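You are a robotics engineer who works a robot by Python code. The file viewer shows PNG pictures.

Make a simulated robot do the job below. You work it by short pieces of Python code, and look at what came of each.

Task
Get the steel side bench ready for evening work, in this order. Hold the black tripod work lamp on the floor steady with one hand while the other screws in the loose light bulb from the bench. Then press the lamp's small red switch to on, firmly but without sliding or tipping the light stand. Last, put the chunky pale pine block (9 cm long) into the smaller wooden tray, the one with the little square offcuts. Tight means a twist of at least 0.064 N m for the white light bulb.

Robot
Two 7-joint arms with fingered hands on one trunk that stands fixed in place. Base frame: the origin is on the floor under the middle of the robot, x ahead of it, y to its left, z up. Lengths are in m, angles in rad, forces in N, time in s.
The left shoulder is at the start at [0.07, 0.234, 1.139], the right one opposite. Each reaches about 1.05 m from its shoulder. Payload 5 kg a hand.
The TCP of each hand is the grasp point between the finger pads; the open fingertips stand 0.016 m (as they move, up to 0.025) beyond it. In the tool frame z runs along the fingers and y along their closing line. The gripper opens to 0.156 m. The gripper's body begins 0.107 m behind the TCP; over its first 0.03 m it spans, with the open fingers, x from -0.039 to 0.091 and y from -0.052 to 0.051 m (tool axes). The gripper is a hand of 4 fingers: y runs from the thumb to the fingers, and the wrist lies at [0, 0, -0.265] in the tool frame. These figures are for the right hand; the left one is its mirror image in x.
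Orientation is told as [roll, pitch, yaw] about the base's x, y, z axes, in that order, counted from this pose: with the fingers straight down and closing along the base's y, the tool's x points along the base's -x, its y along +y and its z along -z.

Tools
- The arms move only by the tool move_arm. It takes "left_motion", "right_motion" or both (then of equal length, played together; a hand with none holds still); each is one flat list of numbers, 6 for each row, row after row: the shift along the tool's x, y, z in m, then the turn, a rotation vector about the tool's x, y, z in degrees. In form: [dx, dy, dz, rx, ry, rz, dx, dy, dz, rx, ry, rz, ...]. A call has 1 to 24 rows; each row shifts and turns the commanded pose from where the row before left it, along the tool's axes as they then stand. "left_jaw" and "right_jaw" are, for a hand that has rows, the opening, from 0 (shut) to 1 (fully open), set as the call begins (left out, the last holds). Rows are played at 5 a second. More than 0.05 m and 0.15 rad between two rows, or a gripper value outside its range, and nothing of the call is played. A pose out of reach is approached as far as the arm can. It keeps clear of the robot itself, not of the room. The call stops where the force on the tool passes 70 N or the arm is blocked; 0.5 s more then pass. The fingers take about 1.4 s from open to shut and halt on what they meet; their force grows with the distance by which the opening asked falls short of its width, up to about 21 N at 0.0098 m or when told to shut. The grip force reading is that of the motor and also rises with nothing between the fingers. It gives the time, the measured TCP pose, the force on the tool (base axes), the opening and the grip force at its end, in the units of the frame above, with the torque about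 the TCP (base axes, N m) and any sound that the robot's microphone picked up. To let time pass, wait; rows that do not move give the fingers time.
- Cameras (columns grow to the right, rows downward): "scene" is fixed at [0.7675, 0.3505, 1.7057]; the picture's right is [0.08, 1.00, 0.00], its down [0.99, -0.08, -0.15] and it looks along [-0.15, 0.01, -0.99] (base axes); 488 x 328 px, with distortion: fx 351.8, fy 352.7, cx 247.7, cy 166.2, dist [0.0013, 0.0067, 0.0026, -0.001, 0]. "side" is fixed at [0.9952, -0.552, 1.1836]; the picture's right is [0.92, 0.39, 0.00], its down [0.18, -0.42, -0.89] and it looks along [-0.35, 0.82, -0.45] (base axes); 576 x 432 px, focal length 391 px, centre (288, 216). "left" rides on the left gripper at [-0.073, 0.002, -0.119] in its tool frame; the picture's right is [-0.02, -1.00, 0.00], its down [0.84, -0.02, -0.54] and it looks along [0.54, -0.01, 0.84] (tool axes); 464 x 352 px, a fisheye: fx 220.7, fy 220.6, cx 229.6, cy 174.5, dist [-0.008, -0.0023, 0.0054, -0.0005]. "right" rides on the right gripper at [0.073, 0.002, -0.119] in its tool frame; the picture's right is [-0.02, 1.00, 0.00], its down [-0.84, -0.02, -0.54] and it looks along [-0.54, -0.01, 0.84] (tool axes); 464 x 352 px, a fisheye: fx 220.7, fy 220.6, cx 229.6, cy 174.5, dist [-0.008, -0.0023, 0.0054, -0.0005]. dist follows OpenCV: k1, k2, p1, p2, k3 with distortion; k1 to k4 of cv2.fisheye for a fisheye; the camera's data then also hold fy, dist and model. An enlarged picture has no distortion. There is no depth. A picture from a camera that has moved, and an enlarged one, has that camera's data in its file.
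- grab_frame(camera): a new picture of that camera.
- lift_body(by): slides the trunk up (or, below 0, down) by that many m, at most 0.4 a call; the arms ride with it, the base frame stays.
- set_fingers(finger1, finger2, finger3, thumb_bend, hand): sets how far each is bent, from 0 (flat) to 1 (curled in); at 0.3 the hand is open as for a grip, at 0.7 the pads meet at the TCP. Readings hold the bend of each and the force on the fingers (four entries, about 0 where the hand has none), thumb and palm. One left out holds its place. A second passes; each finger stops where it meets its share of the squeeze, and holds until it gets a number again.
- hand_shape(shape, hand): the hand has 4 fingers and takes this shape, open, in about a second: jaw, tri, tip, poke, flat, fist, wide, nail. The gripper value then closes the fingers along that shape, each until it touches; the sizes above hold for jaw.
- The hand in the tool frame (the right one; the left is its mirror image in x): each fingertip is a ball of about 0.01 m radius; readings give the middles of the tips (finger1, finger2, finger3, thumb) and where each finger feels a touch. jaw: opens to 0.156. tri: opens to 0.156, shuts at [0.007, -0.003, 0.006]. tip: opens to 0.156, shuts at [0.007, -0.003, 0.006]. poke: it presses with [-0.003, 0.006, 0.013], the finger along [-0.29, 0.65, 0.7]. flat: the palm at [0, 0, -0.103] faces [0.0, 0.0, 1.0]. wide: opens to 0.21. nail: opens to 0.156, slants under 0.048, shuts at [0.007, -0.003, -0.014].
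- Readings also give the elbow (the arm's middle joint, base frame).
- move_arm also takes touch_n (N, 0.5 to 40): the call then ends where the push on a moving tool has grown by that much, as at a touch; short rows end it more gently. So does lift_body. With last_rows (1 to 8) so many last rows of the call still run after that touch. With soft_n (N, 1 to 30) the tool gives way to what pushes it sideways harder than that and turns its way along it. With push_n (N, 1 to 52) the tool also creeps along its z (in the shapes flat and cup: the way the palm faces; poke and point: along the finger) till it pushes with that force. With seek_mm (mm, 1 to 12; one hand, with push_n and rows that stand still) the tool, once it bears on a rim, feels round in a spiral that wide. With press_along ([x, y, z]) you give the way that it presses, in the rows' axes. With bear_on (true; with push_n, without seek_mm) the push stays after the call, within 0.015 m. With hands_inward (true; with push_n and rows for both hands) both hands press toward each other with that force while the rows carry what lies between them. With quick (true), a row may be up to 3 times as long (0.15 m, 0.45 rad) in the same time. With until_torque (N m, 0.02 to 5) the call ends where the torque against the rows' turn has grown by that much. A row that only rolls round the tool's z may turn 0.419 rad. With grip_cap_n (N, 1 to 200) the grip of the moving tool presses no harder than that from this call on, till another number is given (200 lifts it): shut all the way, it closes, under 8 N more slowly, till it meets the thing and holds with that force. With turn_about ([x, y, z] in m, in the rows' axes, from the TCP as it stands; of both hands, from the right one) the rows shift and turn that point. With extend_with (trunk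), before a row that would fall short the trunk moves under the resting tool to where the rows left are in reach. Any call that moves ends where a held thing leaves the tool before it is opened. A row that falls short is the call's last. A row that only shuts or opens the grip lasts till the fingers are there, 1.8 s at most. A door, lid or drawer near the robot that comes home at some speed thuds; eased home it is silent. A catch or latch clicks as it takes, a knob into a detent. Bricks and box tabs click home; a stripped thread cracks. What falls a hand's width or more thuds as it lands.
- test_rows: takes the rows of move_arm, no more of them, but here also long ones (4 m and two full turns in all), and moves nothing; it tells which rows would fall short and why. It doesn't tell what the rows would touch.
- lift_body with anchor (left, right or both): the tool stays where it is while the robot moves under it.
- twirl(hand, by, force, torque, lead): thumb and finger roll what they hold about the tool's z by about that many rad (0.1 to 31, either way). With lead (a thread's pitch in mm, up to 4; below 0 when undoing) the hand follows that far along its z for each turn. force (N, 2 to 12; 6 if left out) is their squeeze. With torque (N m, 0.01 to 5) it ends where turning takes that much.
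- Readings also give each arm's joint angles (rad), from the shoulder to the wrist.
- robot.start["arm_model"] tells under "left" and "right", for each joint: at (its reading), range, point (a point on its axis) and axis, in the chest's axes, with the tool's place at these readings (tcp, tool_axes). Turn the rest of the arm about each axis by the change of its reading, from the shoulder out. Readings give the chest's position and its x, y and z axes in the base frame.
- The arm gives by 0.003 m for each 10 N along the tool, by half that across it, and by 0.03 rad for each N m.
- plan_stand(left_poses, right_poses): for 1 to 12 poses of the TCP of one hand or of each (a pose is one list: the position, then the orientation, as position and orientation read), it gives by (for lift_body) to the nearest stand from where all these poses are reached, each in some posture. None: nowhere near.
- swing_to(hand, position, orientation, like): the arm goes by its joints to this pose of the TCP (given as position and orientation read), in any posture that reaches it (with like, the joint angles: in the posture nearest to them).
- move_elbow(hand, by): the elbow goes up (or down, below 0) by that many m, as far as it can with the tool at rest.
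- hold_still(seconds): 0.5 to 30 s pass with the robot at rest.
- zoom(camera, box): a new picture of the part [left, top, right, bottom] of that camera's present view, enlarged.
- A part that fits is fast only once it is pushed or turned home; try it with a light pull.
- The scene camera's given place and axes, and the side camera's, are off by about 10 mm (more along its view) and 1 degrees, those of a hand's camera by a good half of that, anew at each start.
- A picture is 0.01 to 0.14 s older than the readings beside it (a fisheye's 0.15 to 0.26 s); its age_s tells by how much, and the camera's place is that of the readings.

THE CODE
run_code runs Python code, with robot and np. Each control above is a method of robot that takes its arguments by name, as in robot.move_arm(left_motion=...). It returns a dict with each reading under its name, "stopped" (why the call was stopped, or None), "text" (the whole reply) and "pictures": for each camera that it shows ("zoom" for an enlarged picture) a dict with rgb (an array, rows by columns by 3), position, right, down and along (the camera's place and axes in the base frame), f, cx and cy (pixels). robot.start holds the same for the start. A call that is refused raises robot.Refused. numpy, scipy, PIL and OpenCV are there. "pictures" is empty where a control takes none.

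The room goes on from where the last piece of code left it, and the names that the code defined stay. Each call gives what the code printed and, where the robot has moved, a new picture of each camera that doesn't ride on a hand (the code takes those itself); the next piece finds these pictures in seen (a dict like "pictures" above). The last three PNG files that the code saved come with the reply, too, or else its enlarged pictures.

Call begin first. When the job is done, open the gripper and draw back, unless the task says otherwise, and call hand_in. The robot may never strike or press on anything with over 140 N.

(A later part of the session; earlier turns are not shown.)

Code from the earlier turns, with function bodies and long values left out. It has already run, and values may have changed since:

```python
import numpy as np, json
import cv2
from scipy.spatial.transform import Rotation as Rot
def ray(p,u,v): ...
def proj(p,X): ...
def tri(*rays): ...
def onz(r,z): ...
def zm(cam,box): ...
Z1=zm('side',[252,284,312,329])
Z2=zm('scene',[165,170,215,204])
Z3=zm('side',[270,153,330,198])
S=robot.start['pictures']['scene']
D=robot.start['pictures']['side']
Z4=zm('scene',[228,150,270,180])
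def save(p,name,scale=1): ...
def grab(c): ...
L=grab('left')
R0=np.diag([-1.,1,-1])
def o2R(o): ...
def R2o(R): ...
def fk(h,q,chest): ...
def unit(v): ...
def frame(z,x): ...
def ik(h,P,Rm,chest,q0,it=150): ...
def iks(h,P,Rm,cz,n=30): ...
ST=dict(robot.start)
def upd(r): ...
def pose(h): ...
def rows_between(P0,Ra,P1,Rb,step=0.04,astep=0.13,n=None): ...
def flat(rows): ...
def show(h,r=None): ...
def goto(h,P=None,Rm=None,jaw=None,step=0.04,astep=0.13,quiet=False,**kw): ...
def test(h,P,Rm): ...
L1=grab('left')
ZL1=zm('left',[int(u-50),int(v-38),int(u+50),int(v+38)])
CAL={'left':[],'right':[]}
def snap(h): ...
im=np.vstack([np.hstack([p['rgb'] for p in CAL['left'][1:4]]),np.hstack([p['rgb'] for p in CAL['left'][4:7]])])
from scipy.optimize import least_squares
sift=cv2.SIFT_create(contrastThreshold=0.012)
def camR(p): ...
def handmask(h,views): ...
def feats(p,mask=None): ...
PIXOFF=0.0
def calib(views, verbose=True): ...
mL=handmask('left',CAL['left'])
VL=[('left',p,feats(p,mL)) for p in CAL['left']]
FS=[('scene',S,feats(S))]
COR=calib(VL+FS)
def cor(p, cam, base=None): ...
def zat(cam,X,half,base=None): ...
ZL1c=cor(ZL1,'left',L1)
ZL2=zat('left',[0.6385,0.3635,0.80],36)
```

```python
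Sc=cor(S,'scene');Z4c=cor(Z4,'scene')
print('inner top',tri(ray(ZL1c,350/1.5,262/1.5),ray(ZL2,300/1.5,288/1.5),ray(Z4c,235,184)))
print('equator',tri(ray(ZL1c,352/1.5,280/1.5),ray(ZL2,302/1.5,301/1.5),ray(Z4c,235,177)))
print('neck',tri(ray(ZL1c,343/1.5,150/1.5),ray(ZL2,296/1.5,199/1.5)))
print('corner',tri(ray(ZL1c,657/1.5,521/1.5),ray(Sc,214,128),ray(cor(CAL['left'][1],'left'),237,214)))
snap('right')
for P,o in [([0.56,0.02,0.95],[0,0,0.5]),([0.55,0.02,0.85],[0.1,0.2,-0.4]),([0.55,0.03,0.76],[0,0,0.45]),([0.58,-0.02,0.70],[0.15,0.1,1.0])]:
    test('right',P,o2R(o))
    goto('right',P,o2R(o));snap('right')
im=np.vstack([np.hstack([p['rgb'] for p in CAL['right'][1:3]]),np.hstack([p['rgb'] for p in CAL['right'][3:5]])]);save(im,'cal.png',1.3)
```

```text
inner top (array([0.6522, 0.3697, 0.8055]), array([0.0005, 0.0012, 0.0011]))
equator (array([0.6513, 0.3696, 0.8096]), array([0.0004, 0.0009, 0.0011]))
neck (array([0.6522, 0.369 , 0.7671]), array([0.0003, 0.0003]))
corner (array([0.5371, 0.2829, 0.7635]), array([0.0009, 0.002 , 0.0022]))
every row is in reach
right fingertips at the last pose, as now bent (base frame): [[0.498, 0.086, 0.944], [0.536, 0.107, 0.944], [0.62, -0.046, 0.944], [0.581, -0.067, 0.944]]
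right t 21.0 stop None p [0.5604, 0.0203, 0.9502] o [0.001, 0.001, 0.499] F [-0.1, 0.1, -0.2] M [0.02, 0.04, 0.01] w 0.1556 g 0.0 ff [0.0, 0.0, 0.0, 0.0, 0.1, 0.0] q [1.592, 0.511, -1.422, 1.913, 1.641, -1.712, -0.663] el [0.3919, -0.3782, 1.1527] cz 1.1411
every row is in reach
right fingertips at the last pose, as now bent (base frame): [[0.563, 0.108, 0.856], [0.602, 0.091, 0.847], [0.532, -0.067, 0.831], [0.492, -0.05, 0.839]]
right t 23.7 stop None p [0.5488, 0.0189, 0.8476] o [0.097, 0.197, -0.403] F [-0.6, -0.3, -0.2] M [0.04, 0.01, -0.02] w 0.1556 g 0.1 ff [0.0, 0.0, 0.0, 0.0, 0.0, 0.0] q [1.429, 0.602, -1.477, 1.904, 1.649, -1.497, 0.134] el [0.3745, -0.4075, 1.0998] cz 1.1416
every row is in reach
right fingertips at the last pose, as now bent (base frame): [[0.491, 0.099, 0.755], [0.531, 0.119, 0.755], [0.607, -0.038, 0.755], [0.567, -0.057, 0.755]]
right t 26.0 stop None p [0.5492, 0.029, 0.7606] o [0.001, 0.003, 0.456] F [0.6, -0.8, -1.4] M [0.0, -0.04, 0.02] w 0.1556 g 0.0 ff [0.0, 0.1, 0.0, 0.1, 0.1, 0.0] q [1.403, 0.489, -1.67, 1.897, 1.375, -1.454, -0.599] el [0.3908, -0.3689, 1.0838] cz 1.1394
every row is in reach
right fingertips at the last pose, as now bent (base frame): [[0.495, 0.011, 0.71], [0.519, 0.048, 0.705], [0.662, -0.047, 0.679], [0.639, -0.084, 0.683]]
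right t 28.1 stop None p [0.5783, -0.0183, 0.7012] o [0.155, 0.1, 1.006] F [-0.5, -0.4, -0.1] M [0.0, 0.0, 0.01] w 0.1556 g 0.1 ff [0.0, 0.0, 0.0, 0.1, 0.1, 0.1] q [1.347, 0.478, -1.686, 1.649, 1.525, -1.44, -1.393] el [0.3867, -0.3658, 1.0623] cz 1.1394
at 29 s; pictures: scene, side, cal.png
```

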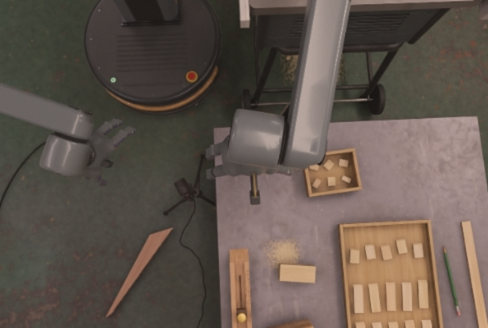

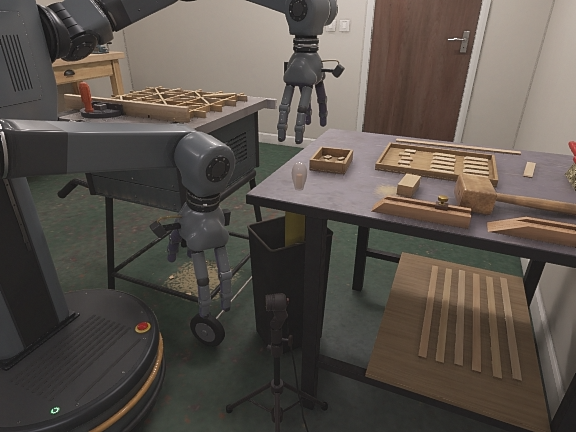

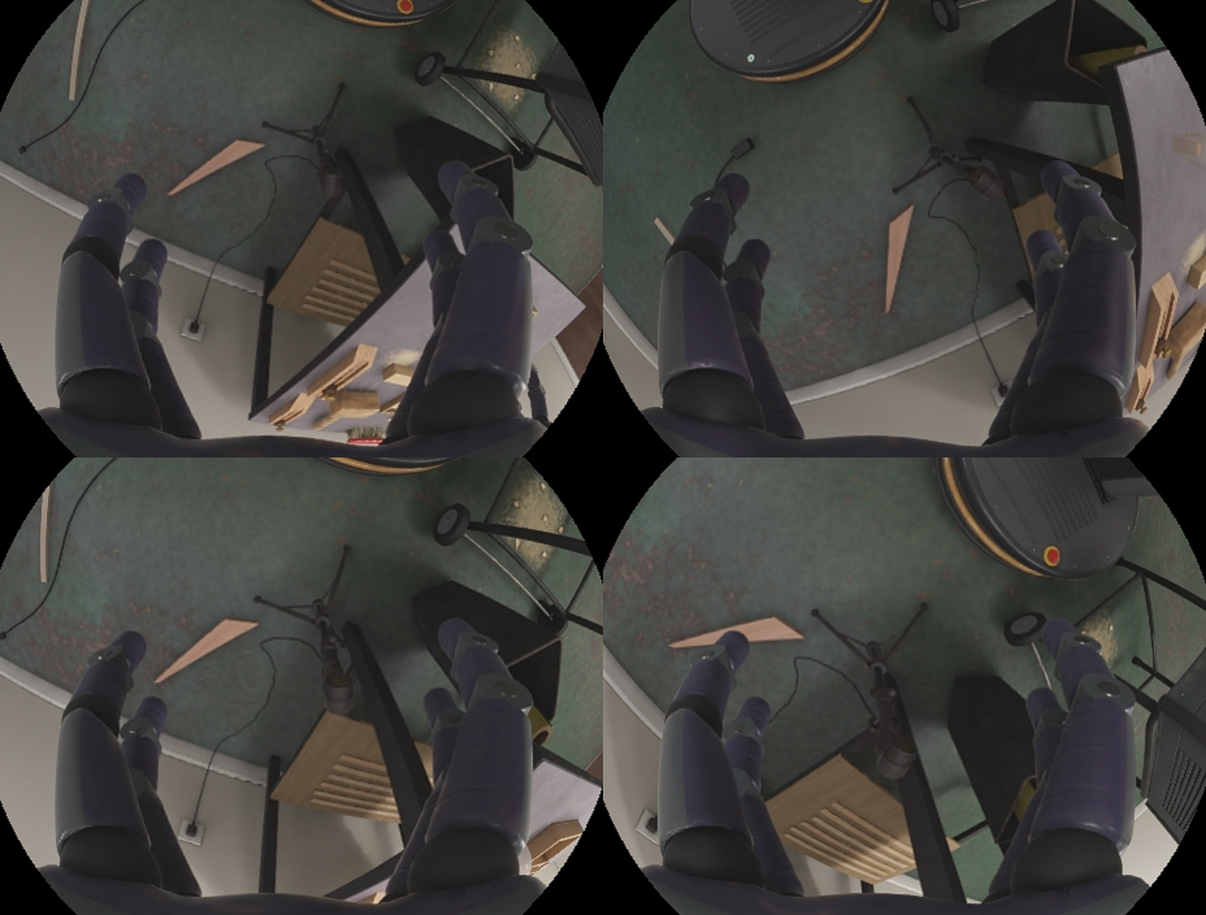

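```python
MS=np.array([0.648,0.143,0.545])
ZR=[]
def enh(p,g=0.6): return (255*(np.clip(p['rgb']/255*1.3,0,1))**g).astype(np.uint8)
def zraw(cam,X,half,base):
    u,v=proj(cor(base,cam),X)
    b=[int(round(max(0,u-half))),int(round(max(0,v-half))),int(round(min(464,u+half))),int(round(min(352,v+half)))]
    return zm(cam,b),base
for P,o in [([0.56,0.095,0.62],[0,-0.45,0.47]),([0.56,0.10,0.54],[0,-0.8,0.47]),([0.62,0.04,0.55],[0,-0.6,1.1])]:
    goto('right',P,o2R(o));p=snap('right');ZR.append(zraw('right',MS,36,p))
save(np.hstack([enh(z[0]) for z in ZR]),'Z.png')
save(np.hstack([enh(z[1]) for z in ZR]),'cal.png')
```

```text
right t 30.5 stop None p [0.5616, 0.0974, 0.619] o [-0.002, -0.451, 0.472] F [0.2, 0.8, 0.1] M [-0.03, -0.03, -0.05] w 0.1556 g 0.0 ff [0.1, 0.1, 0.0, 0.1, 0.0, 0.0] q [1.084, 0.452, -1.843, 1.838, 0.539, -1.075, -0.319] el [0.3571, -0.3589, 0.9755] cz 1.1384
right t 32.1 stop None p [0.5607, 0.0982, 0.5396] o [0.003, -0.793, 0.464] F [-0.4, -0.3, 0.3] M [-0.04, -0.03, 0.01] w 0.1556 g 0.0 ff [0.0, 0.0, 0.0, 0.0, 0.1, 0.0] q [0.822, 0.466, -1.897, 1.618, -0.204, -0.841, 0.058] el [0.3052, -0.3647, 0.9108] cz 1.1389
right t 34.2 stop None p [0.6182, 0.0413, 0.5492] o [-0.004, -0.602, 1.106] F [0.2, 0.1, -0.2] M [0.01, 0.04, 0.0] w 0.1556 g 0.0 ff [0.1, 0.0, 0.0, 0.1, 0.1, 0.0] q [1.429, 0.428, -2.416, 1.555, 0.485, -0.127, -0.536] el [0.3925, -0.3557, 1.072] cz 1.1392
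at 35 s; pictures: scene, side, Z.png, cal.png
```

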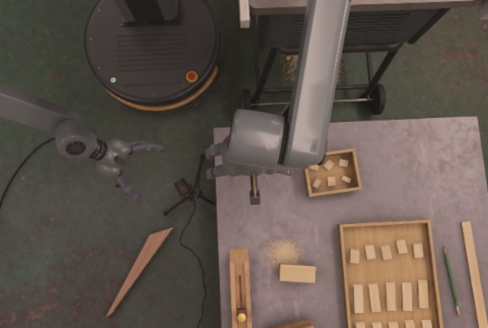

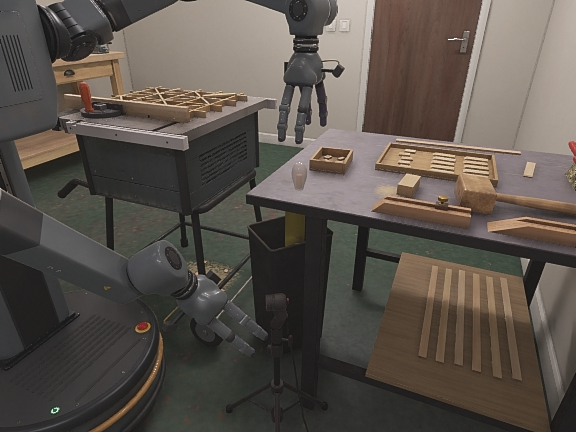

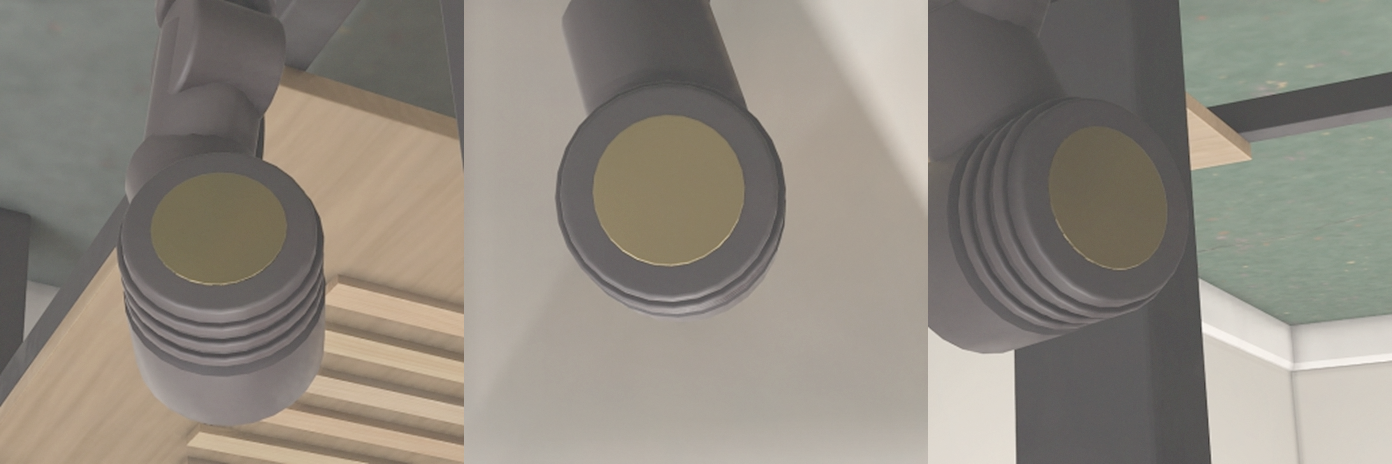

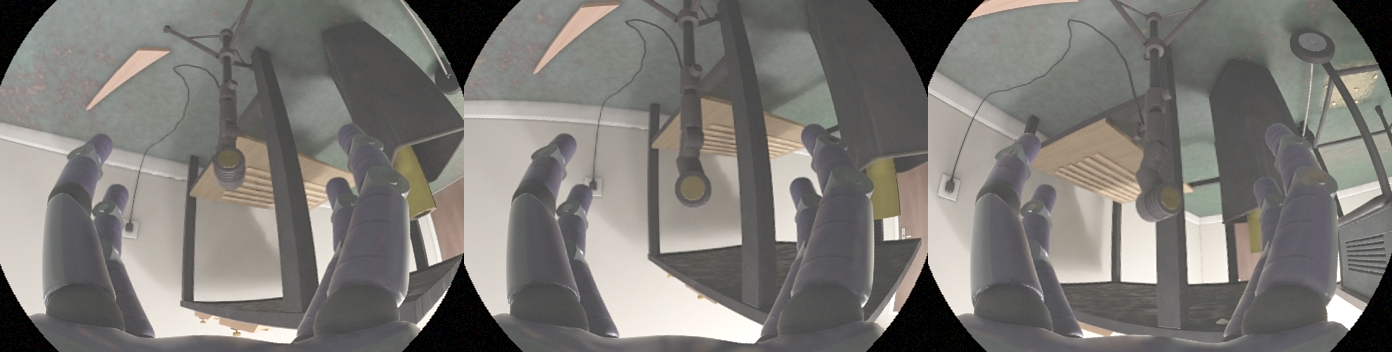

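```python
mR=handmask('right',CAL['right'])
def feats2(p,m):
    q=dict(p);q['rgb']=enh(p);return feats(q,m)
VR=[('right',p,feats2(p,mR)) for p in CAL['right']]
COR=calib(VL+FS+VR+[('side',D,feats(D))])
ZRc=[cor(z,'right',b) for z,b in ZR]
def disc_pts(z):
    im=cv2.GaussianBlur(enh(z).astype(float),(0,0),1.2);y=im[...,1]-im[...,2]
    m=(y>12).astype(np.uint8);n,lab,st,ce=cv2.connectedComponentsWithStats(m)
    best=None
    for i in range(1,n):
        if st[i,4]<3000:continue
        c=max(cv2.findContours((lab==i).astype(np.uint8),cv2.RETR_EXTERNAL,cv2.CHAIN_APPROX_NONE)[0],key=len)
        e=cv2.fitEllipse(c);ar=np.pi*e[1][0]*e[1][1]/4;sc=abs(st[i,4]/ar-1)+np.hypot(e[0][0]-232,e[0][1]-232)/1000
        if best is None or sc<best[0]:best=(sc,c[:,0,:].astype(float),e)
    return best
DP=[disc_pts(z) for z in ZRc]
for d in DP:print(d[0],d[2])
print(tri(*[ray(z,*d[2][0]) for z,d in zip(ZRc,DP)]))
def axis(yaw,el): return np.array([np.cos(el)*np.cos(yaw),np.cos(el)*np.sin(yaw),np.sin(el)])
def fitdisc(zs,ds,x0):
    rs=[[ray(z,*pt) for pt in d[1][::6]] for z,d in zip(zs,ds)]
    def res(x):
        n=axis(x[3],x[4]);out=[]
        for k,r in enumerate(rs):
            o=r[0][0]+x[6+3*k:9+3*k];dd=np.array([a[1] for a in r]);t=((x[:3]-o)@n)/(dd@n)
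            out.append((np.linalg.norm(o+t[:,None]*dd-x[:3],axis=1)-x[5])/0.0002)
        return np.r_[np.concatenate(out),x[6:]/0.0007]
    s=least_squares(res,np.r_[x0,np.zeros(3*len(zs))]);return s.x,np.sqrt(np.mean(s.fun**2))
print(fitdisc(ZRc,DP,[0.648,0.143,0.545,0.47,0,0.013]))
```

```text
n 6613 inl 5000 med 0.0007500049784804546
left [-0.0054  0.0065  0.0038 -0.0088 -0.0016 -0.001 ] +- [0.0004 0.0005 0.0008 0.0008 0.0008 0.0011]
right [ 0.0039 -0.0003 -0.0046 -0.0015  0.0003  0.0132] +- [0.0006 0.0006 0.0007 0.0009 0.001  0.001 ]
scene [-0.0069 -0.0046  0.0005 -0.0221  0.0177 -0.0302] +- [0.0011 0.0013 0.002  0.001  0.001  0.0012]
side [ 0.0088 -0.0098  0.0058 -0.0125  0.0048  0.0005] +- [0.0022 0.003  0.0031 0.002  0.0016 0.0018]
0.028836992875499005 ((218.15208435058594, 228.8119659423828), (111.92847442626953, 135.47959899902344), 84.08460998535156)
0.06222735839245052 ((204.2303009033203, 190.2785186767578), (150.6535186767578, 151.69204711914062), 50.39680480957031)
0.07728334336334644 ((179.30764770507812, 198.24314880371094), (110.86782836914062, 145.45724487304688), 158.37936401367188)
(array([0.6536, 0.1466, 0.5387]), array([0.0012, 0.001 , 0.0008]))
(array([ 0.6527,  0.1463,  0.5387,  0.4908, -0.0146,  0.0134,  0.0004,
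       -0.0008,  0.0003,  0.0007,  0.0016,  0.0001, -0.0011, -0.0008,
       -0.0004]), np.float64(0.4316780643215122))
at 35 s; pictures: none, as the robot has not moved
```

```python
def overlay(p,segs,sc=1.0,en=True):
    im=cv2.resize(enh(p) if en else p['rgb'],None,fx=sc,fy=sc,interpolation=cv2.INTER_CUBIC).copy()
    for s in segs:
        pts=np.array([(proj(p,X)+0.5)*sc-0.5 for X in s])
        if len(pts)==1: cv2.circle(im,tuple(int(round(a)) for a in pts[0]),3,(255,0,0),1)
        else: cv2.polylines(im,[(pts*8).round().astype(np.int32)],False,(0,255,0),1,cv2.LINE_AA,3)
    return im
def circ(C,n,r):
    F=frame(n,[0.1,0.2,1]);t=np.linspace(0,2*np.pi,41);return [C+r*(np.cos(a)*F[:,0]+np.sin(a)*F[:,1]) for a in t]
MS=np.array([0.653,0.1464,0.5387]);AX=axis(0.49,0)
segs=[circ(MS,AX,0.0134),circ(MS+0.022*AX,AX,0.021),circ(MS+0.04*AX,AX,0.021),[MS-0.03*AX,MS+0.07*AX]]
Z1c=cor(Z1,'side');Z2c=cor(Z2,'scene');Dc=cor(D,'side');Sc=cor(S,'scene')
save(np.hstack([overlay(Z1c,segs),overlay(Z2c,segs,432/327)[:432]]),'Z.png')
save(np.hstack([overlay(z,segs) for z in ZRc]),'Z2.png')
print('switch top',tri(ray(Z1c,345,150),ray(Z2c,215,241)))
Lc=cor(L,'left')
print('fence rail near end',tri(ray(Lc,524/2,335/2),ray(Dc,186,137),ray(Sc,245,26)))
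ZP=zat('right',[0.675,0.158,0.40],75);save(enh(ZP),'cal.png',1.6)
```

```text
switch top (array([0.7022, 0.1732, 0.5474]), array([0.0009, 0.0009]))
fence rail near end (array([0.2929, 0.3818, 0.8597]), array([0.003 , 0.0045, 0.0038]))
at 35 s; pictures: Z.png, Z2.png, cal.png
```

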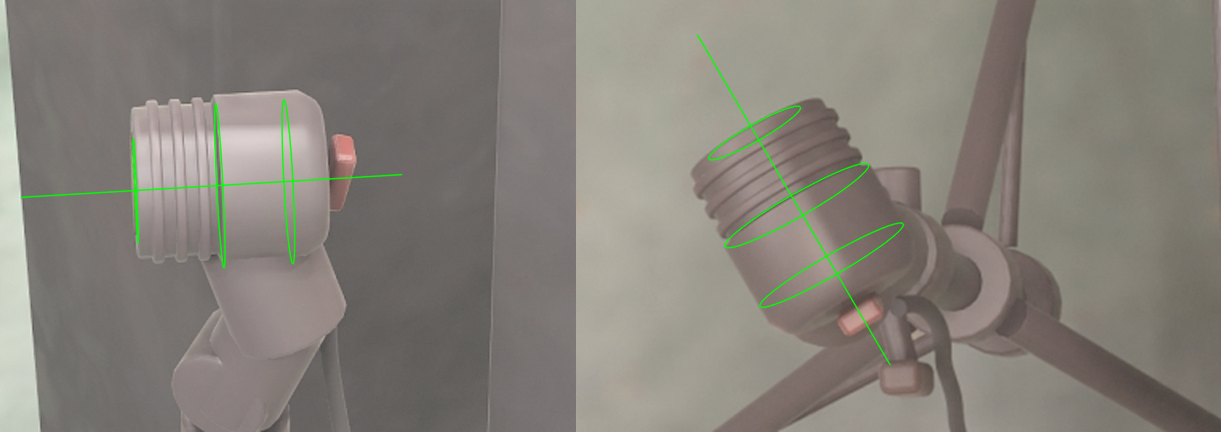

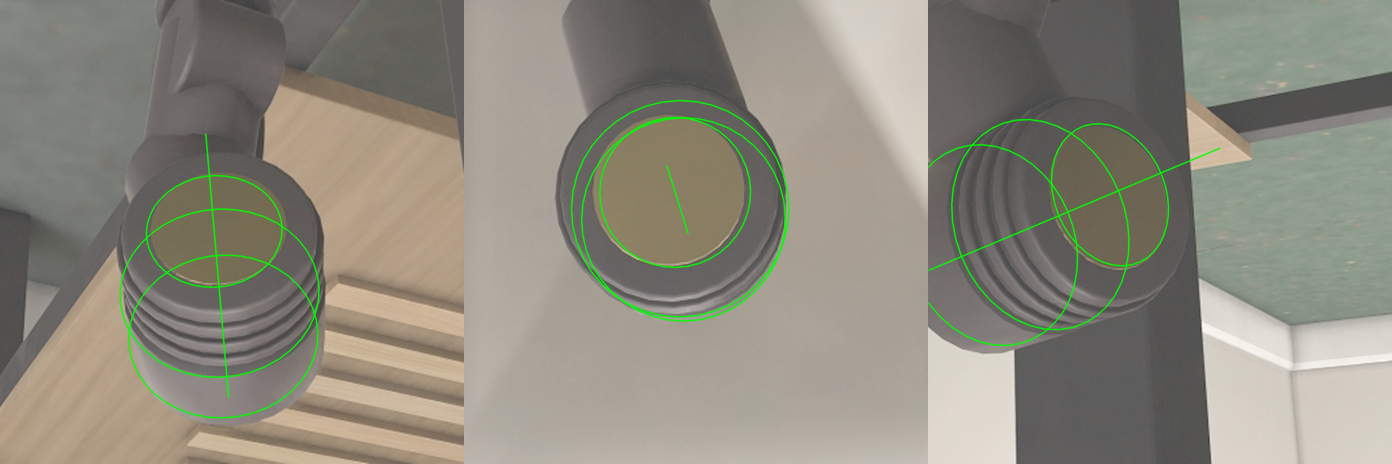

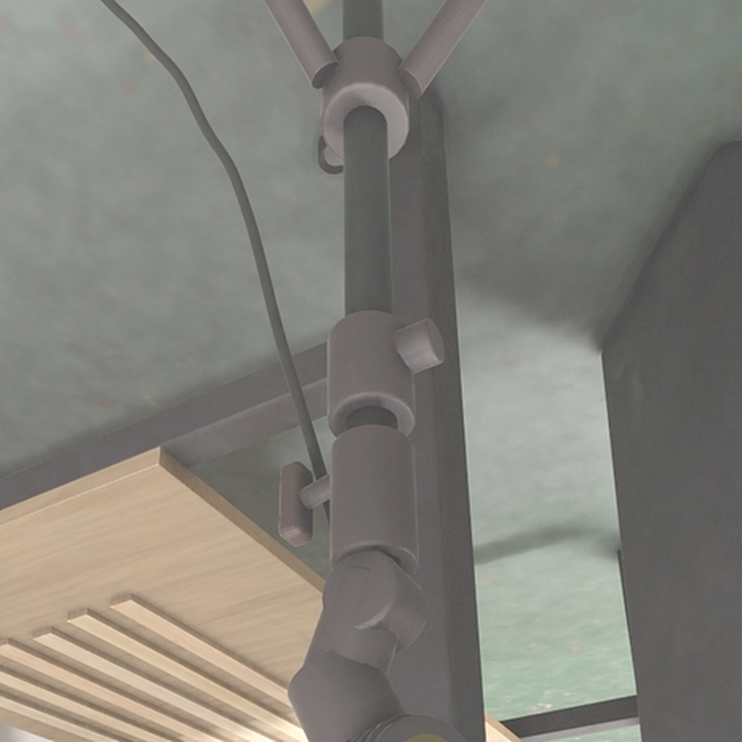

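```python
goto('right',[0.55,-0.10,0.70],o2R([0,-0.3,0.6]))
goto('right',[0.55,-0.28,0.80],o2R([0,0,0.49]))
Z3c=cor(Z3,'side');ZL1c=cor(ZL1,'left',L1);Z4c=cor(Z4,'scene')
print('inner top',tri(ray(ZL1c,350/1.5,262/1.5),ray(ZL2,300/1.5,288/1.5),ray(Z4c,235,184),ray(Z3c,282,212)))
print('equator',tri(ray(ZL1c,352/1.5,280/1.5),ray(ZL2,302/1.5,301/1.5),ray(Z4c,235,177),ray(Z3c,283,195)))
print('neck',tri(ray(ZL1c,343/1.5,150/1.5),ray(ZL2,296/1.5,199/1.5),ray(Z3c,280,345)))
BP=np.array([0.652,0.3698,0.81])
goto('left',[BP[0],BP[1],0.88],R0,jaw=0.45)
p=snap('left');show('left');print(ST['left_fingertips'])
Za=zat('left',BP,70,p);Zb=zat('side',BP+[0,0,0.03],40)
prof=[circ(BP,[0,0,1],0.0212),circ(BP-[0,0,0.045],[0,0,1],0.012)]
P,Rm=pose('left');tips=[[P+Rm@t] for t in ST['left_fingertips']]
save(np.hstack([overlay(Za,prof+tips,en=False)[:432],overlay(Zb,prof+tips,en=False)]),'Z.png',1.3)
```

```text
right t 36.3 stop None p [0.5495, -0.1024, 0.7018] o [0.004, -0.306, 0.6] F [0.4, -0.2, -0.3] M [-0.03, 0.0, -0.01] w 0.1556 g 0.0 ff [0.0, 0.2, 0.0, 0.1, 0.1, 0.0] q [1.651, 0.92, -2.182, 2.208, 1.002, -0.894, -0.684] el [0.308, -0.4962, 1.1334] cz 1.1356
right t 37.9 stop None p [0.5503, -0.2801, 0.7985] o [0.007, 0.001, 0.487] F [0.2, 0.4, -0.1] M [0.0, 0.02, -0.01] w 0.1556 g 0.0 ff [0.0, 0.1, 0.1, 0.0, 0.1, 0.1] q [1.876, 1.183, -2.094, 2.142, 1.545, -1.306, -1.126] el [0.2251, -0.5478, 1.1751] cz 1.1426
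inner top (array([0.6512, 0.3696, 0.8034]), array([0.0008, 0.001 , 0.0015, 0.0006]))
equator (array([0.6509, 0.3695, 0.8084]), array([0.0008, 0.0009, 0.0012, 0.0009]))
neck (array([0.651 , 0.3688, 0.7636]), array([0.0015, 0.0004, 0.0011]))
left t 38.7 stop None p [0.6506, 0.3685, 0.8788] o [-0.001, 0.008, 0.002] F [-0.4, 0.3, 0.5] M [0.01, 0.04, -0.01] w 0.1222 g 0.0 ff [0.0, 0.0, 0.1, 0.1, 0.0, 0.0] q [-0.881, 2.238, 0.565, 1.426, -1.079, 1.248, -1.34] el [0.2651, 0.4979, 1.2672] cz 1.1396
left t 39.5 stop None p [0.6499, 0.3698, 0.8778] o [-0.002, 0.008, 0.002] F [-0.5, 0.8, 0.2] M [0.03, 0.0, -0.01] w 0.0748 g 8.1 ff [0.0, 0.0, 0.1, 0.0, 0.0, 0.0] q [-0.881, 2.238, 0.564, 1.426, -1.079, 1.248, -1.342] el [0.2651, 0.4979, 1.2672] cz 1.1396
[[-0.022, 0.0464, 0.0072], [0.0228, 0.0466, 0.007], [0.0224, -0.0464, 0.0063], [-0.0223, -0.0483, 0.0069]]
at 39 s; pictures: scene, side, Z.png
```

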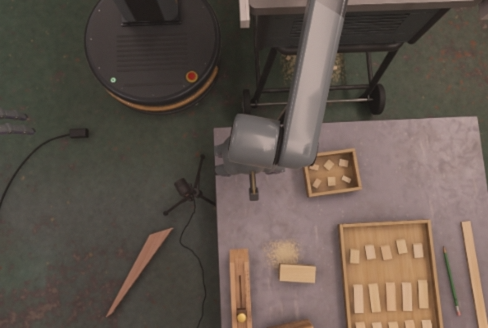

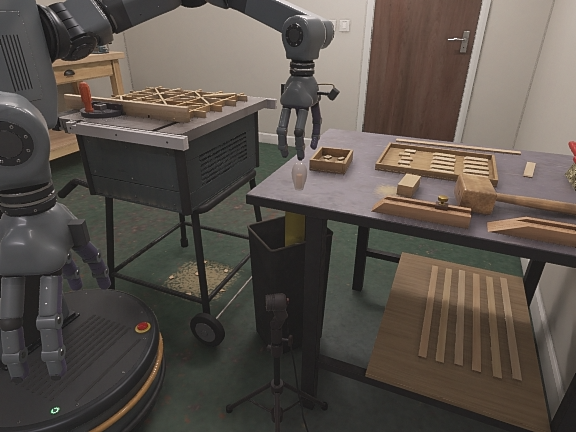

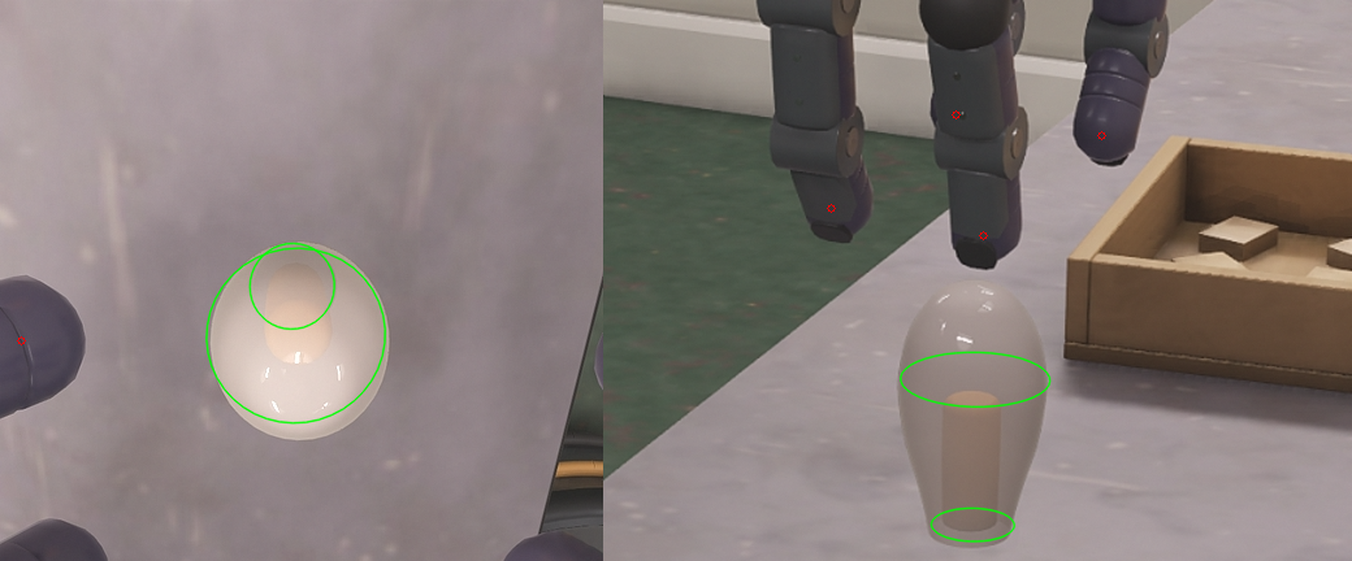

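```python
BP=np.array([0.651,0.3695,0.8085])
goto('left',[BP[0],BP[1],0.83],R0,step=0.02,touch_n=4)
goto('left',[BP[0],BP[1],0.8145],R0,step=0.02,touch_n=4)
p=snap('left');show('left')
Za=zat('left',BP,70,p);Zb=zat('side',BP+[0,0,0.01],40)
P,Rm=pose('left');tips=[[P+Rm@t] for t in ST['left_fingertips']]
save(np.hstack([overlay(Za,tips+[[P]],en=False)[:432],overlay(Zb,tips+[[P]],en=False)]),'Z.png',1.3)
```

```text
left t 42.0 stop None p [0.6523, 0.3683, 0.8326] o [0.003, -0.006, 0.002] F [0.3, 0.0, 0.0] M [0.03, 0.02, 0.0] w 0.0693 g 0.0 ff [0.0, 0.0, 0.0, 0.0, 0.0, 0.1] q [-0.951, 2.251, 0.546, 1.426, -1.089, 1.152, -1.333] el [0.278, 0.4931, 1.2536] cz 1.1396
left t 43.1 stop None p [0.6514, 0.3705, 0.8138] o [0.003, 0.004, 0.001] F [0.5, 0.4, 0.1] M [0.02, 0.0, 0.0] w 0.0693 g 0.0 ff [0.1, 0.0, 0.0, 0.1, 0.0, 0.1] q [-0.984, 2.26, 0.543, 1.412, -1.084, 1.129, -1.342] el [0.2847, 0.4925, 1.2505] cz 1.1396
left t 43.6 stop None p [0.6514, 0.3707, 0.8141] o [0.003, 0.004, 0.001] F [-0.3, -0.2, -1.1] M [0.02, -0.03, -0.01] w 0.0693 g 0.0 ff [0.0, 0.0, 0.0, 0.0, 0.1, 0.1] q [-0.984, 2.258, 0.543, 1.412, -1.084, 1.129, -1.342] el [0.2782, 0.494, 1.2496] cz 1.1396
at 44 s; pictures: scene, side, Z.png
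```

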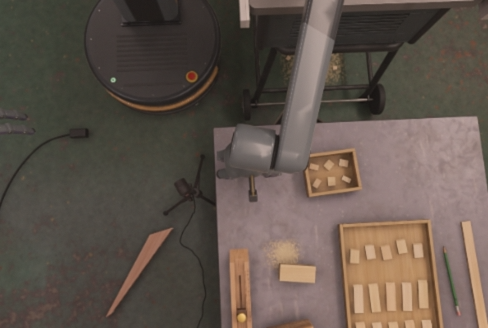

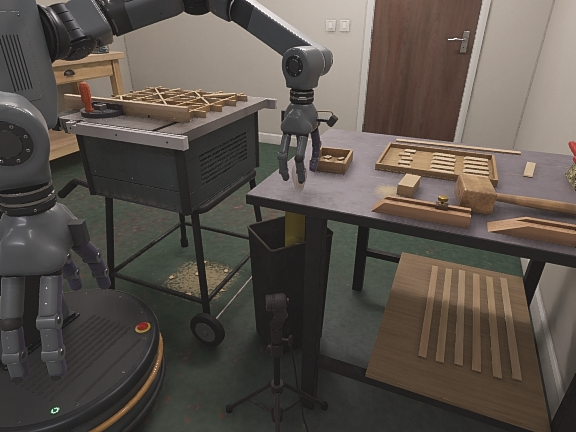

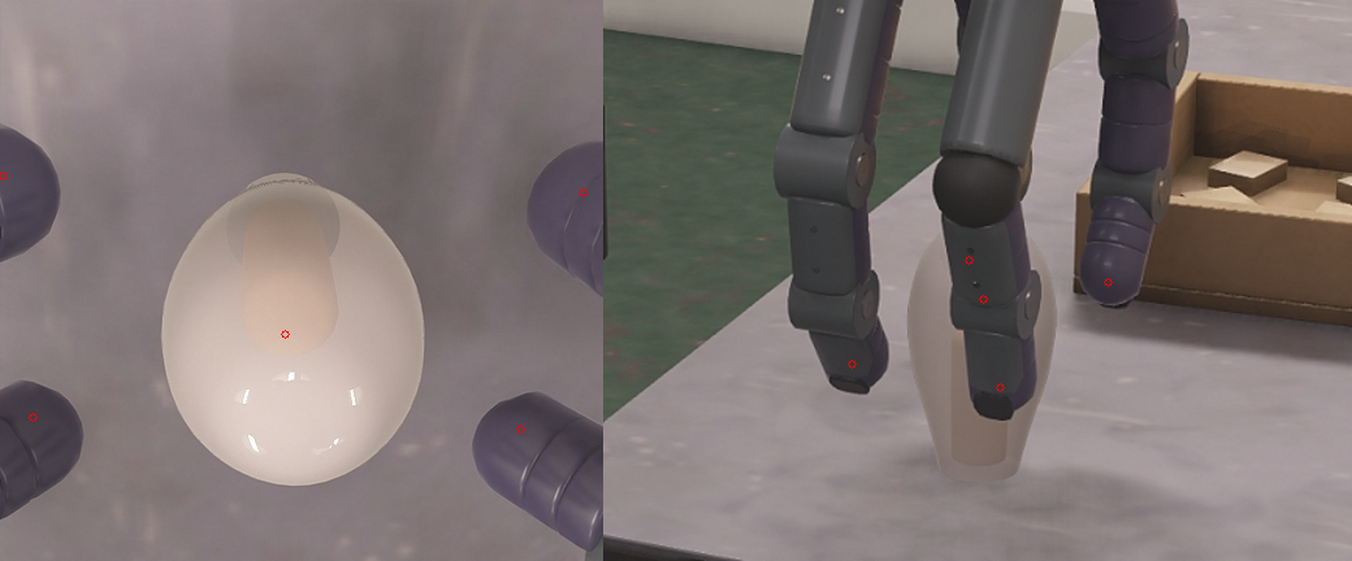

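```python
def mv(h,rows,jaw=None,quiet=False,**kw):
    a={h+'_motion':flat(rows)}
    if jaw is not None:a[h+'_jaw']=jaw
    r=upd(robot.move_arm(**a,**kw))
    if not quiet or r['stopped']:show(h)
    return r
ZERO=[0,0,0,0,0,0]
mv('left',[[0.0003,-0.001,0,0,0,0],ZERO])
r=mv('left',[ZERO]*10,jaw=0.0,grip_cap_n=10)
print(r['text'])
p=snap('left');show('left')
Za=zat('left',BP,70,p);Zb=zat('side',BP+[0,0,0.0],40)
P,Rm=pose('left');tips=[[P+Rm@t] for t in ST['left_fingertips']]
save(np.hstack([overlay(Za,tips+[[P]],en=False)[:432],overlay(Zb,tips+[[P]],en=False)]),'Z.png',1.3)
```

```text
left t 44.3 stop None p [0.651, 0.3702, 0.8137] o [0.005, 0.004, 0.001] F [0.9, -0.1, 0.3] M [0.01, 0.03, 0.0] w 0.0693 g 0.0 ff [0.0, 0.0, 0.1, 0.1, 0.0, 0.1] q [-0.981, 2.258, 0.541, 1.415, -1.086, 1.127, -1.339] el [0.2782, 0.494, 1.2496] cz 1.1396
left t 48.3 stop None p [0.651, 0.3703, 0.8133] o [0.003, 0.004, 0.001] F [0.3, -0.6, -0.3] M [0.01, -0.01, 0.02] w 0.0166 g 9.8 ff [7.9, 8.6, 7.5, 0.1, 8.0, 0.0] q [-0.983, 2.258, 0.541, 1.415, -1.086, 1.127, -1.339] el [0.2782, 0.494, 1.2496] cz 1.1396
time_s: 48.3
left_position: [0.651, 0.3703, 0.8133]
left_orientation: [0.003, 0.004, 0.001]
left_ft_force: [0.3, -0.6, -0.3]
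left_mean force: [-0.02, -0.07, 0.01]
left_moment: [0.01, -0.01, 0.02]
left_grip_width: 0.0166
left_grasp_force: 9.8
left_shape: jaw
left_bend: [0.66, 0.66, 0.66, 0.66]
left_finger forces: [7.9, 8.6, 7.5, 0.1, 8.0, 0.0]
left_fingertips: [[-0.022, 0.0163, 0.0061], [0.0224, 0.0182, 0.0063], [0.0218, -0.0166, 0.0058], [-0.0232, -0.0159, 0.007]]
left_touch: [[-0.0158, 0.0128, 0.0061], [0.0166, 0.0138, 0.0057], [0.0157, -0.0131, 0.0056], [-0.0169, -0.0116, 0.0059]]
left_joint angles: [-0.983, 2.258, 0.541, 1.415, -1.086, 1.127, -1.339]
left_elbow: [0.2782, 0.494, 1.2496]
right_position: [0.5502, -0.2797, 0.7987]
right_orientation: [0.003, 0.005, 0.487]
right_ft_force: [-0.6, -0.7, 0.3]
right_mean force: [-0.12, -0.13, 0.04]
right_moment: [0.0, 0.02, -0.02]
right_grip_width: 0.1556
right_grasp_force: 0.0
right_shape: jaw
right_bend: [0.3, 0.3, 0.3, 0.3]
right_finger forces: [0.0, 0.0, 0.0, 0.0, 0.0, 0.1]
right_fingertips: [[0.0219, 0.0871, 0.0061], [-0.0221, 0.0867, 0.0058], [-0.0218, -0.0874, 0.0063], [0.0213, -0.0868, 0.0066]]
right_joint angles: [1.88, 1.182, -2.093, 2.143, 1.546, -1.312, -1.124]
right_elbow: [0.2236, -0.5485, 1.1715]
left joints allow a turn about the tool's z of: [1.571, -4.538]
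trunk travel left (down, up): [-0.525, 0.415]
chest position: [0.0002, -0.0006, 1.1396]
chest axes: [[1.0, 0.0, -0.0002], [0.0, 1.0, 0.0], [0.0002, 0.0, 1.0]]
left t 48.8 stop None p [0.651, 0.3703, 0.8133] o [0.003, 0.004, 0.001] F [0.1, -0.3, 0.0] M [0.02, -0.01, -0.01] w 0.0166 g 9.7 ff [7.7, 8.6, 7.5, 0.0, 7.9, 0.1] q [-0.983, 2.258, 0.541, 1.415, -1.086, 1.127, -1.339] el [0.2782, 0.494, 1.2496] cz 1.1396
at 49 s; pictures: scene, side, Z.png
```

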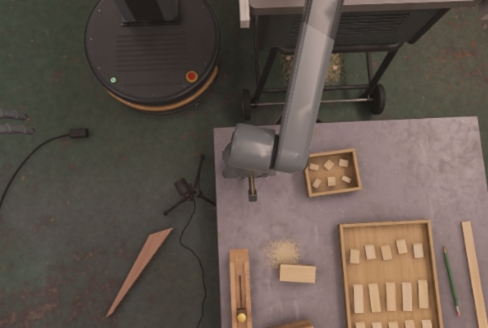

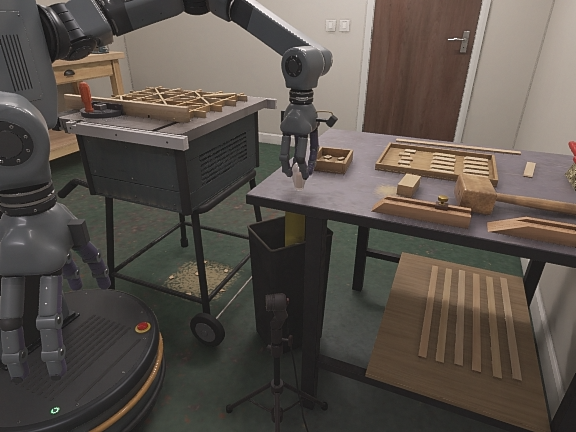

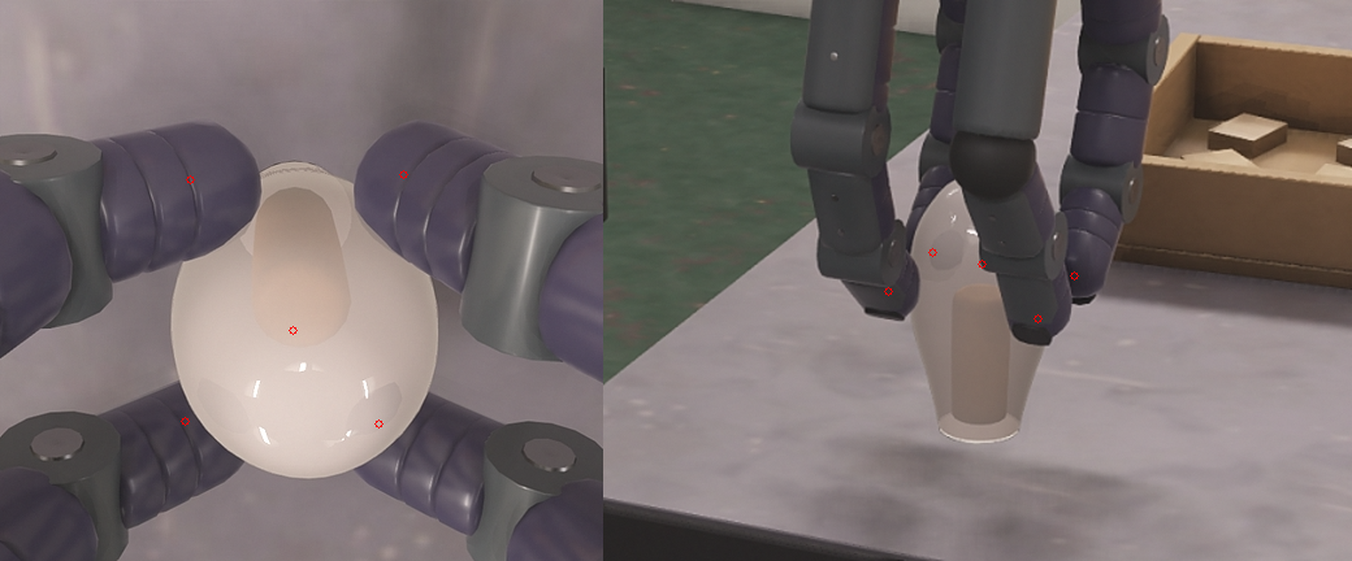

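```python
mv('left',[[0,0,-0.004,0,0,0]]*10,touch_n=5)
if not ST['stopped']: mv('left',[[0,0,-0.01,0,0,0]]*5,touch_n=5)
p=snap('left');show('left');print(ST['left_touch'],ST['left_mean force'])
P,Rm=pose('left')
Za=zat('left',P,70,p);Zb=zat('side',P+[0,0,-0.03],36)
ax=[[P+Rm[:,2]*t for t in(-0.04,0.1)]]+[[P+Rm[:,2]*t] for t in(0,0.05,0.08)]
save(np.hstack([overlay(Za,ax,en=False)[:432],overlay(Zb,ax,en=False)]),'Z.png',1.3)
```

```text
left t 51.3 stop None p [0.6514, 0.3689, 0.8523] o [0.003, 0.002, 0.001] F [-0.1, -0.8, -1.5] M [0.01, -0.02, -0.02] w 0.0162 g 10.5 ff [8.6, 8.5, 9.3, 0.0, 8.1, 0.0] q [-0.911, 2.251, 0.539, 1.429, -1.077, 1.19, -1.337] el [0.2718, 0.4967, 1.261] cz 1.1396
left t 53.8 stop None p [0.6514, 0.3686, 0.9032] o [0.003, 0.002, 0.001] F [0.3, -0.4, -1.2] M [-0.04, -0.01, -0.01] w 0.0163 g 9.5 ff [8.5, 8.7, 9.0, 0.0, 8.3, 0.0] q [-0.836, 2.241, 0.562, 1.429, -1.072, 1.285, -1.339] el [0.2609, 0.4983, 1.2742] cz 1.1382
left t 54.3 stop None p [0.6514, 0.3686, 0.903] o [0.003, 0.004, 0.001] F [-0.7, -0.4, -0.8] M [-0.02, 0.02, 0.02] w 0.0163 g 10.2 ff [8.5, 8.6, 9.0, 0.1, 8.3, 0.0] q [-0.836, 2.241, 0.562, 1.429, -1.072, 1.285, -1.339] el [0.2609, 0.4983, 1.2742] cz 1.1383
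[[-0.0159, 0.0124, 0.0057], [0.0164, 0.0143, 0.0059], [0.016, -0.0132, 0.0071], [-0.016, -0.0117, 0.0053]] [-0.56, -0.16, -0.21]
at 54 s; pictures: scene, side, Z.png
```

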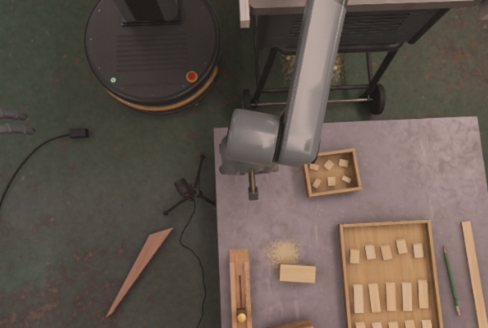

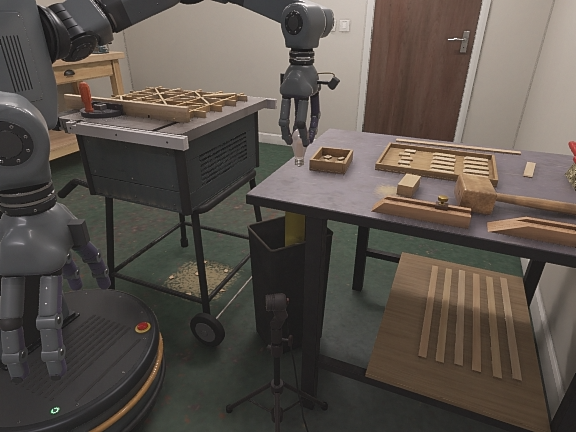

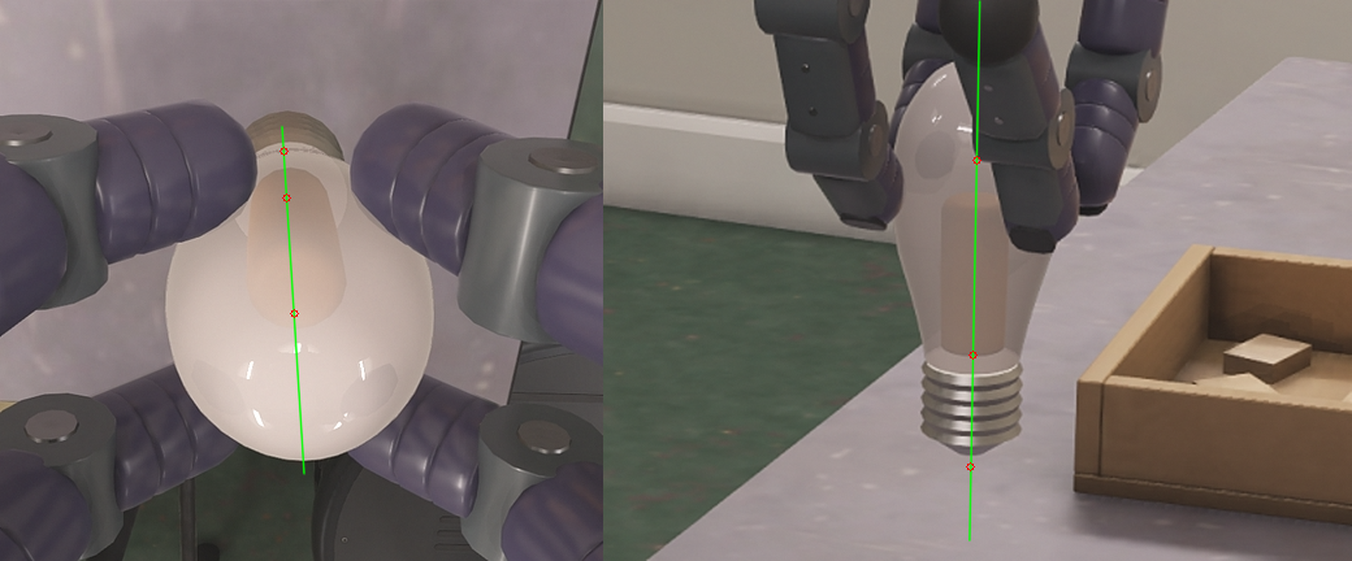

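```python
LAT=np.cross([0,0,1],AX)  # to the left of the axis
def sweep(h,P,Rm,cz,n=60):
    ss=iks(h,P,Rm,cz,n)
    ss.sort(key=lambda s:(np.sign(s[0][5]),s[1][1]))
    for s in ss:print(s[0].round(2),s[1].round(3),round(s[2],2))
sweep('left',MS-0.08*AX,frame(AX,[0,0,1]),1.14,50)
for tilt in(0,0.35,0.6):
    zr=-np.cos(tilt)*np.array([0,0,1.])+np.sin(tilt)*LAT
    print('tilt',tilt)
    for s in iks('right',MS+0.025*AX,frame(zr,-AX),1.14,12)[:3]:print(s[0].round(2),s[1].round(3),round(s[2],2))
```

```text
[-0.18 -0.38  0.09  0.97 -2.77 -0.97  0.98] [0.044 0.105 0.812] 0.02
[ 0.87  0.03 -2.56  1.05  0.06 -1.86  1.17] [0.321 0.226 0.893] 0.01
[ 0.1   0.1  -0.97  0.86 -1.54 -1.39  0.74] [0.125 0.24  0.792] 0.5
[ 0.74  0.13 -2.29  1.   -0.24 -1.83  1.03] [0.292 0.254 0.866] 0.18
[ 0.22  0.16 -1.23  0.87 -1.28 -1.5   0.75] [0.156 0.258 0.799] 0.51
[ 0.7   0.15 -2.2   0.98 -0.33 -1.81  1.  ] [0.281 0.26  0.858] 0.2
[ 0.29  0.18 -1.4   0.88 -1.13 -1.56  0.77] [0.177 0.266 0.805] 0.45
[ 0.29  0.18 -1.4   0.88 -1.13 -1.56  0.77] [0.177 0.266 0.806] 0.45
[ 0.6   0.18 -2.02  0.95 -0.53 -1.76  0.92] [0.256 0.269 0.843] 0.25
[ 0.6   0.19 -2.01  0.95 -0.54 -1.76  0.92] [0.256 0.269 0.842] 0.25
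[ 0.55  0.19 -1.93  0.93 -0.62 -1.74  0.89] [0.245 0.271 0.836] 0.27
[ 0.43  0.2  -1.69  0.9  -0.85 -1.66  0.83] [0.214 0.273 0.82 ] 0.35
[-0.2  -0.39 -0.2   1.17  0.71  0.95 -2.53] [0.037 0.093 0.818] 0.01
[ 0.75  0.14 -1.97  1.13  2.66  1.84 -2.43] [0.3   0.253 0.873] 0.17
[ 0.14  0.16 -1.04  1.23  1.74  1.45 -2.74] [0.135 0.263 0.794] 0.56
[ 0.69  0.18 -1.86  1.15  2.54  1.81 -2.48] [0.285 0.264 0.862] 0.19
[ 0.56  0.22 -1.67  1.18  2.34  1.75 -2.57] [0.254 0.278 0.842] 0.25
tilt 0
tilt 0.35
tilt 0.6
at 54 s; pictures: none, as the robot has not moved
```

```python
def hold_frame(tilt,lean):
    zr=-np.cos(tilt)*np.array([0,0,1.])+np.sin(tilt)*LAT
    zr=np.cos(lean)*zr+np.sin(lean)*AX
    return frame(zr,-AX)
for cz in(1.12,1.09):
  for tilt,lean in((0,0.1),(0,0.18),(0.2,0.15)):
    print(cz,tilt,lean)
    for s in iks('right',MS+0.025*AX,hold_frame(tilt,lean),cz,8)[:2]:print('  ',s[0].round(2),s[1].round(3),round(s[2],2))
print(robot.plan_stand(left_poses=[list(MS-0.045*AX)+list(R2o(frame(AX,[0,0,1])))],right_poses=[list(MS+0.025*AX)+list(R2o(hold_frame(0,0.12)))])['text'])
sweep('left',MS-0.046*AX,frame(AX,[0,0,1]),1.10,30)
Zs=zm('side',[0,0,200,150])
```

```text
1.12 0 0.1
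   [ 1.07 -0.16 -1.68  0.8   1.16 -1.14 -0.99] [ 0.369 -0.146  0.954] 0.24
   [ 1.31 -0.31 -2.56  0.43 -0.81  0.91  1.72] [ 0.381 -0.108  1.01 ] 0.01
1.12 0 0.18
   [ 1.22 -0.15 -1.95  0.58 -1.56  0.93  1.89] [ 0.388 -0.152  0.99 ] 0.26
   [ 0.82 -0.17 -0.84  0.67 -2.68  1.22  1.73] [ 0.334 -0.151  0.901] 0.18
1.12 0.2 0.15
   [ 1.22 -0.05 -1.91  0.93  1.57 -0.88 -1.04] [ 0.394 -0.185  0.99 ] 0.35
   [ 0.97 -0.09 -1.21  0.53 -2.02  1.08  1.64] [ 0.363 -0.171  0.933] 0.31
1.09 0 0.1
   [ 1.03 -0.16 -1.23  0.56 -2.23  1.23  1.79] [ 0.369 -0.147  0.924] 0.24
   [ 0.78 -0.26 -0.98  0.81  0.47 -1.39 -1.19] [ 0.316 -0.118  0.865] 0.15
1.09 0 0.18
   [ 1.49 -0.24 -2.56  0.72 -0.85  0.75  1.86] [ 0.403 -0.131  1.037] 0.01
   [ 0.74 -0.19 -0.66  0.81 -2.85  1.34  1.68] [ 0.319 -0.149  0.855] 0.01
1.09 0.2 0.15
   [ 1.16  0.02 -1.71  1.02  1.38 -1.01 -1.01] [ 0.391 -0.208  0.946] 0.42
   [ 0.96 -0.05 -1.15  0.65 -2.09  1.16  1.69] [ 0.365 -0.188  0.902] 0.36
solution.py:74: UserWarning: Gimbal lock detected. Setting third angle to zero since it is not possible to uniquely determine all angles.
by: -0.3
[-0.02  0.04 -0.64  1.02 -1.81 -1.2   0.64] [0.089 0.229 0.748] 0.44
[ 0.15  0.2  -1.03  1.02 -1.42 -1.39  0.64] [0.14  0.274 0.757] 0.6
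[ 0.88  0.19 -2.34  1.16 -0.18 -1.85  1.02] [0.326 0.277 0.861] 0.16
[ 0.72  0.27 -2.05  1.11 -0.48 -1.78  0.88] [0.287 0.299 0.829] 0.23
[ 0.65  0.29 -1.94  1.09 -0.59 -1.74  0.84] [0.27  0.303 0.818] 0.26
[ 0.58  0.3  -1.81  1.07 -0.71 -1.7   0.79] [0.251 0.306 0.806] 0.3
[-0.22 -0.39 -0.19  1.32  0.77  0.84 -2.64] [0.031 0.094 0.778] 0.01
[ 0.09  0.19 -0.9   1.38  1.7   1.35 -2.85] [0.121 0.276 0.754] 0.6
at 54 s; pictures: scene, side, 111_zoom.png
```

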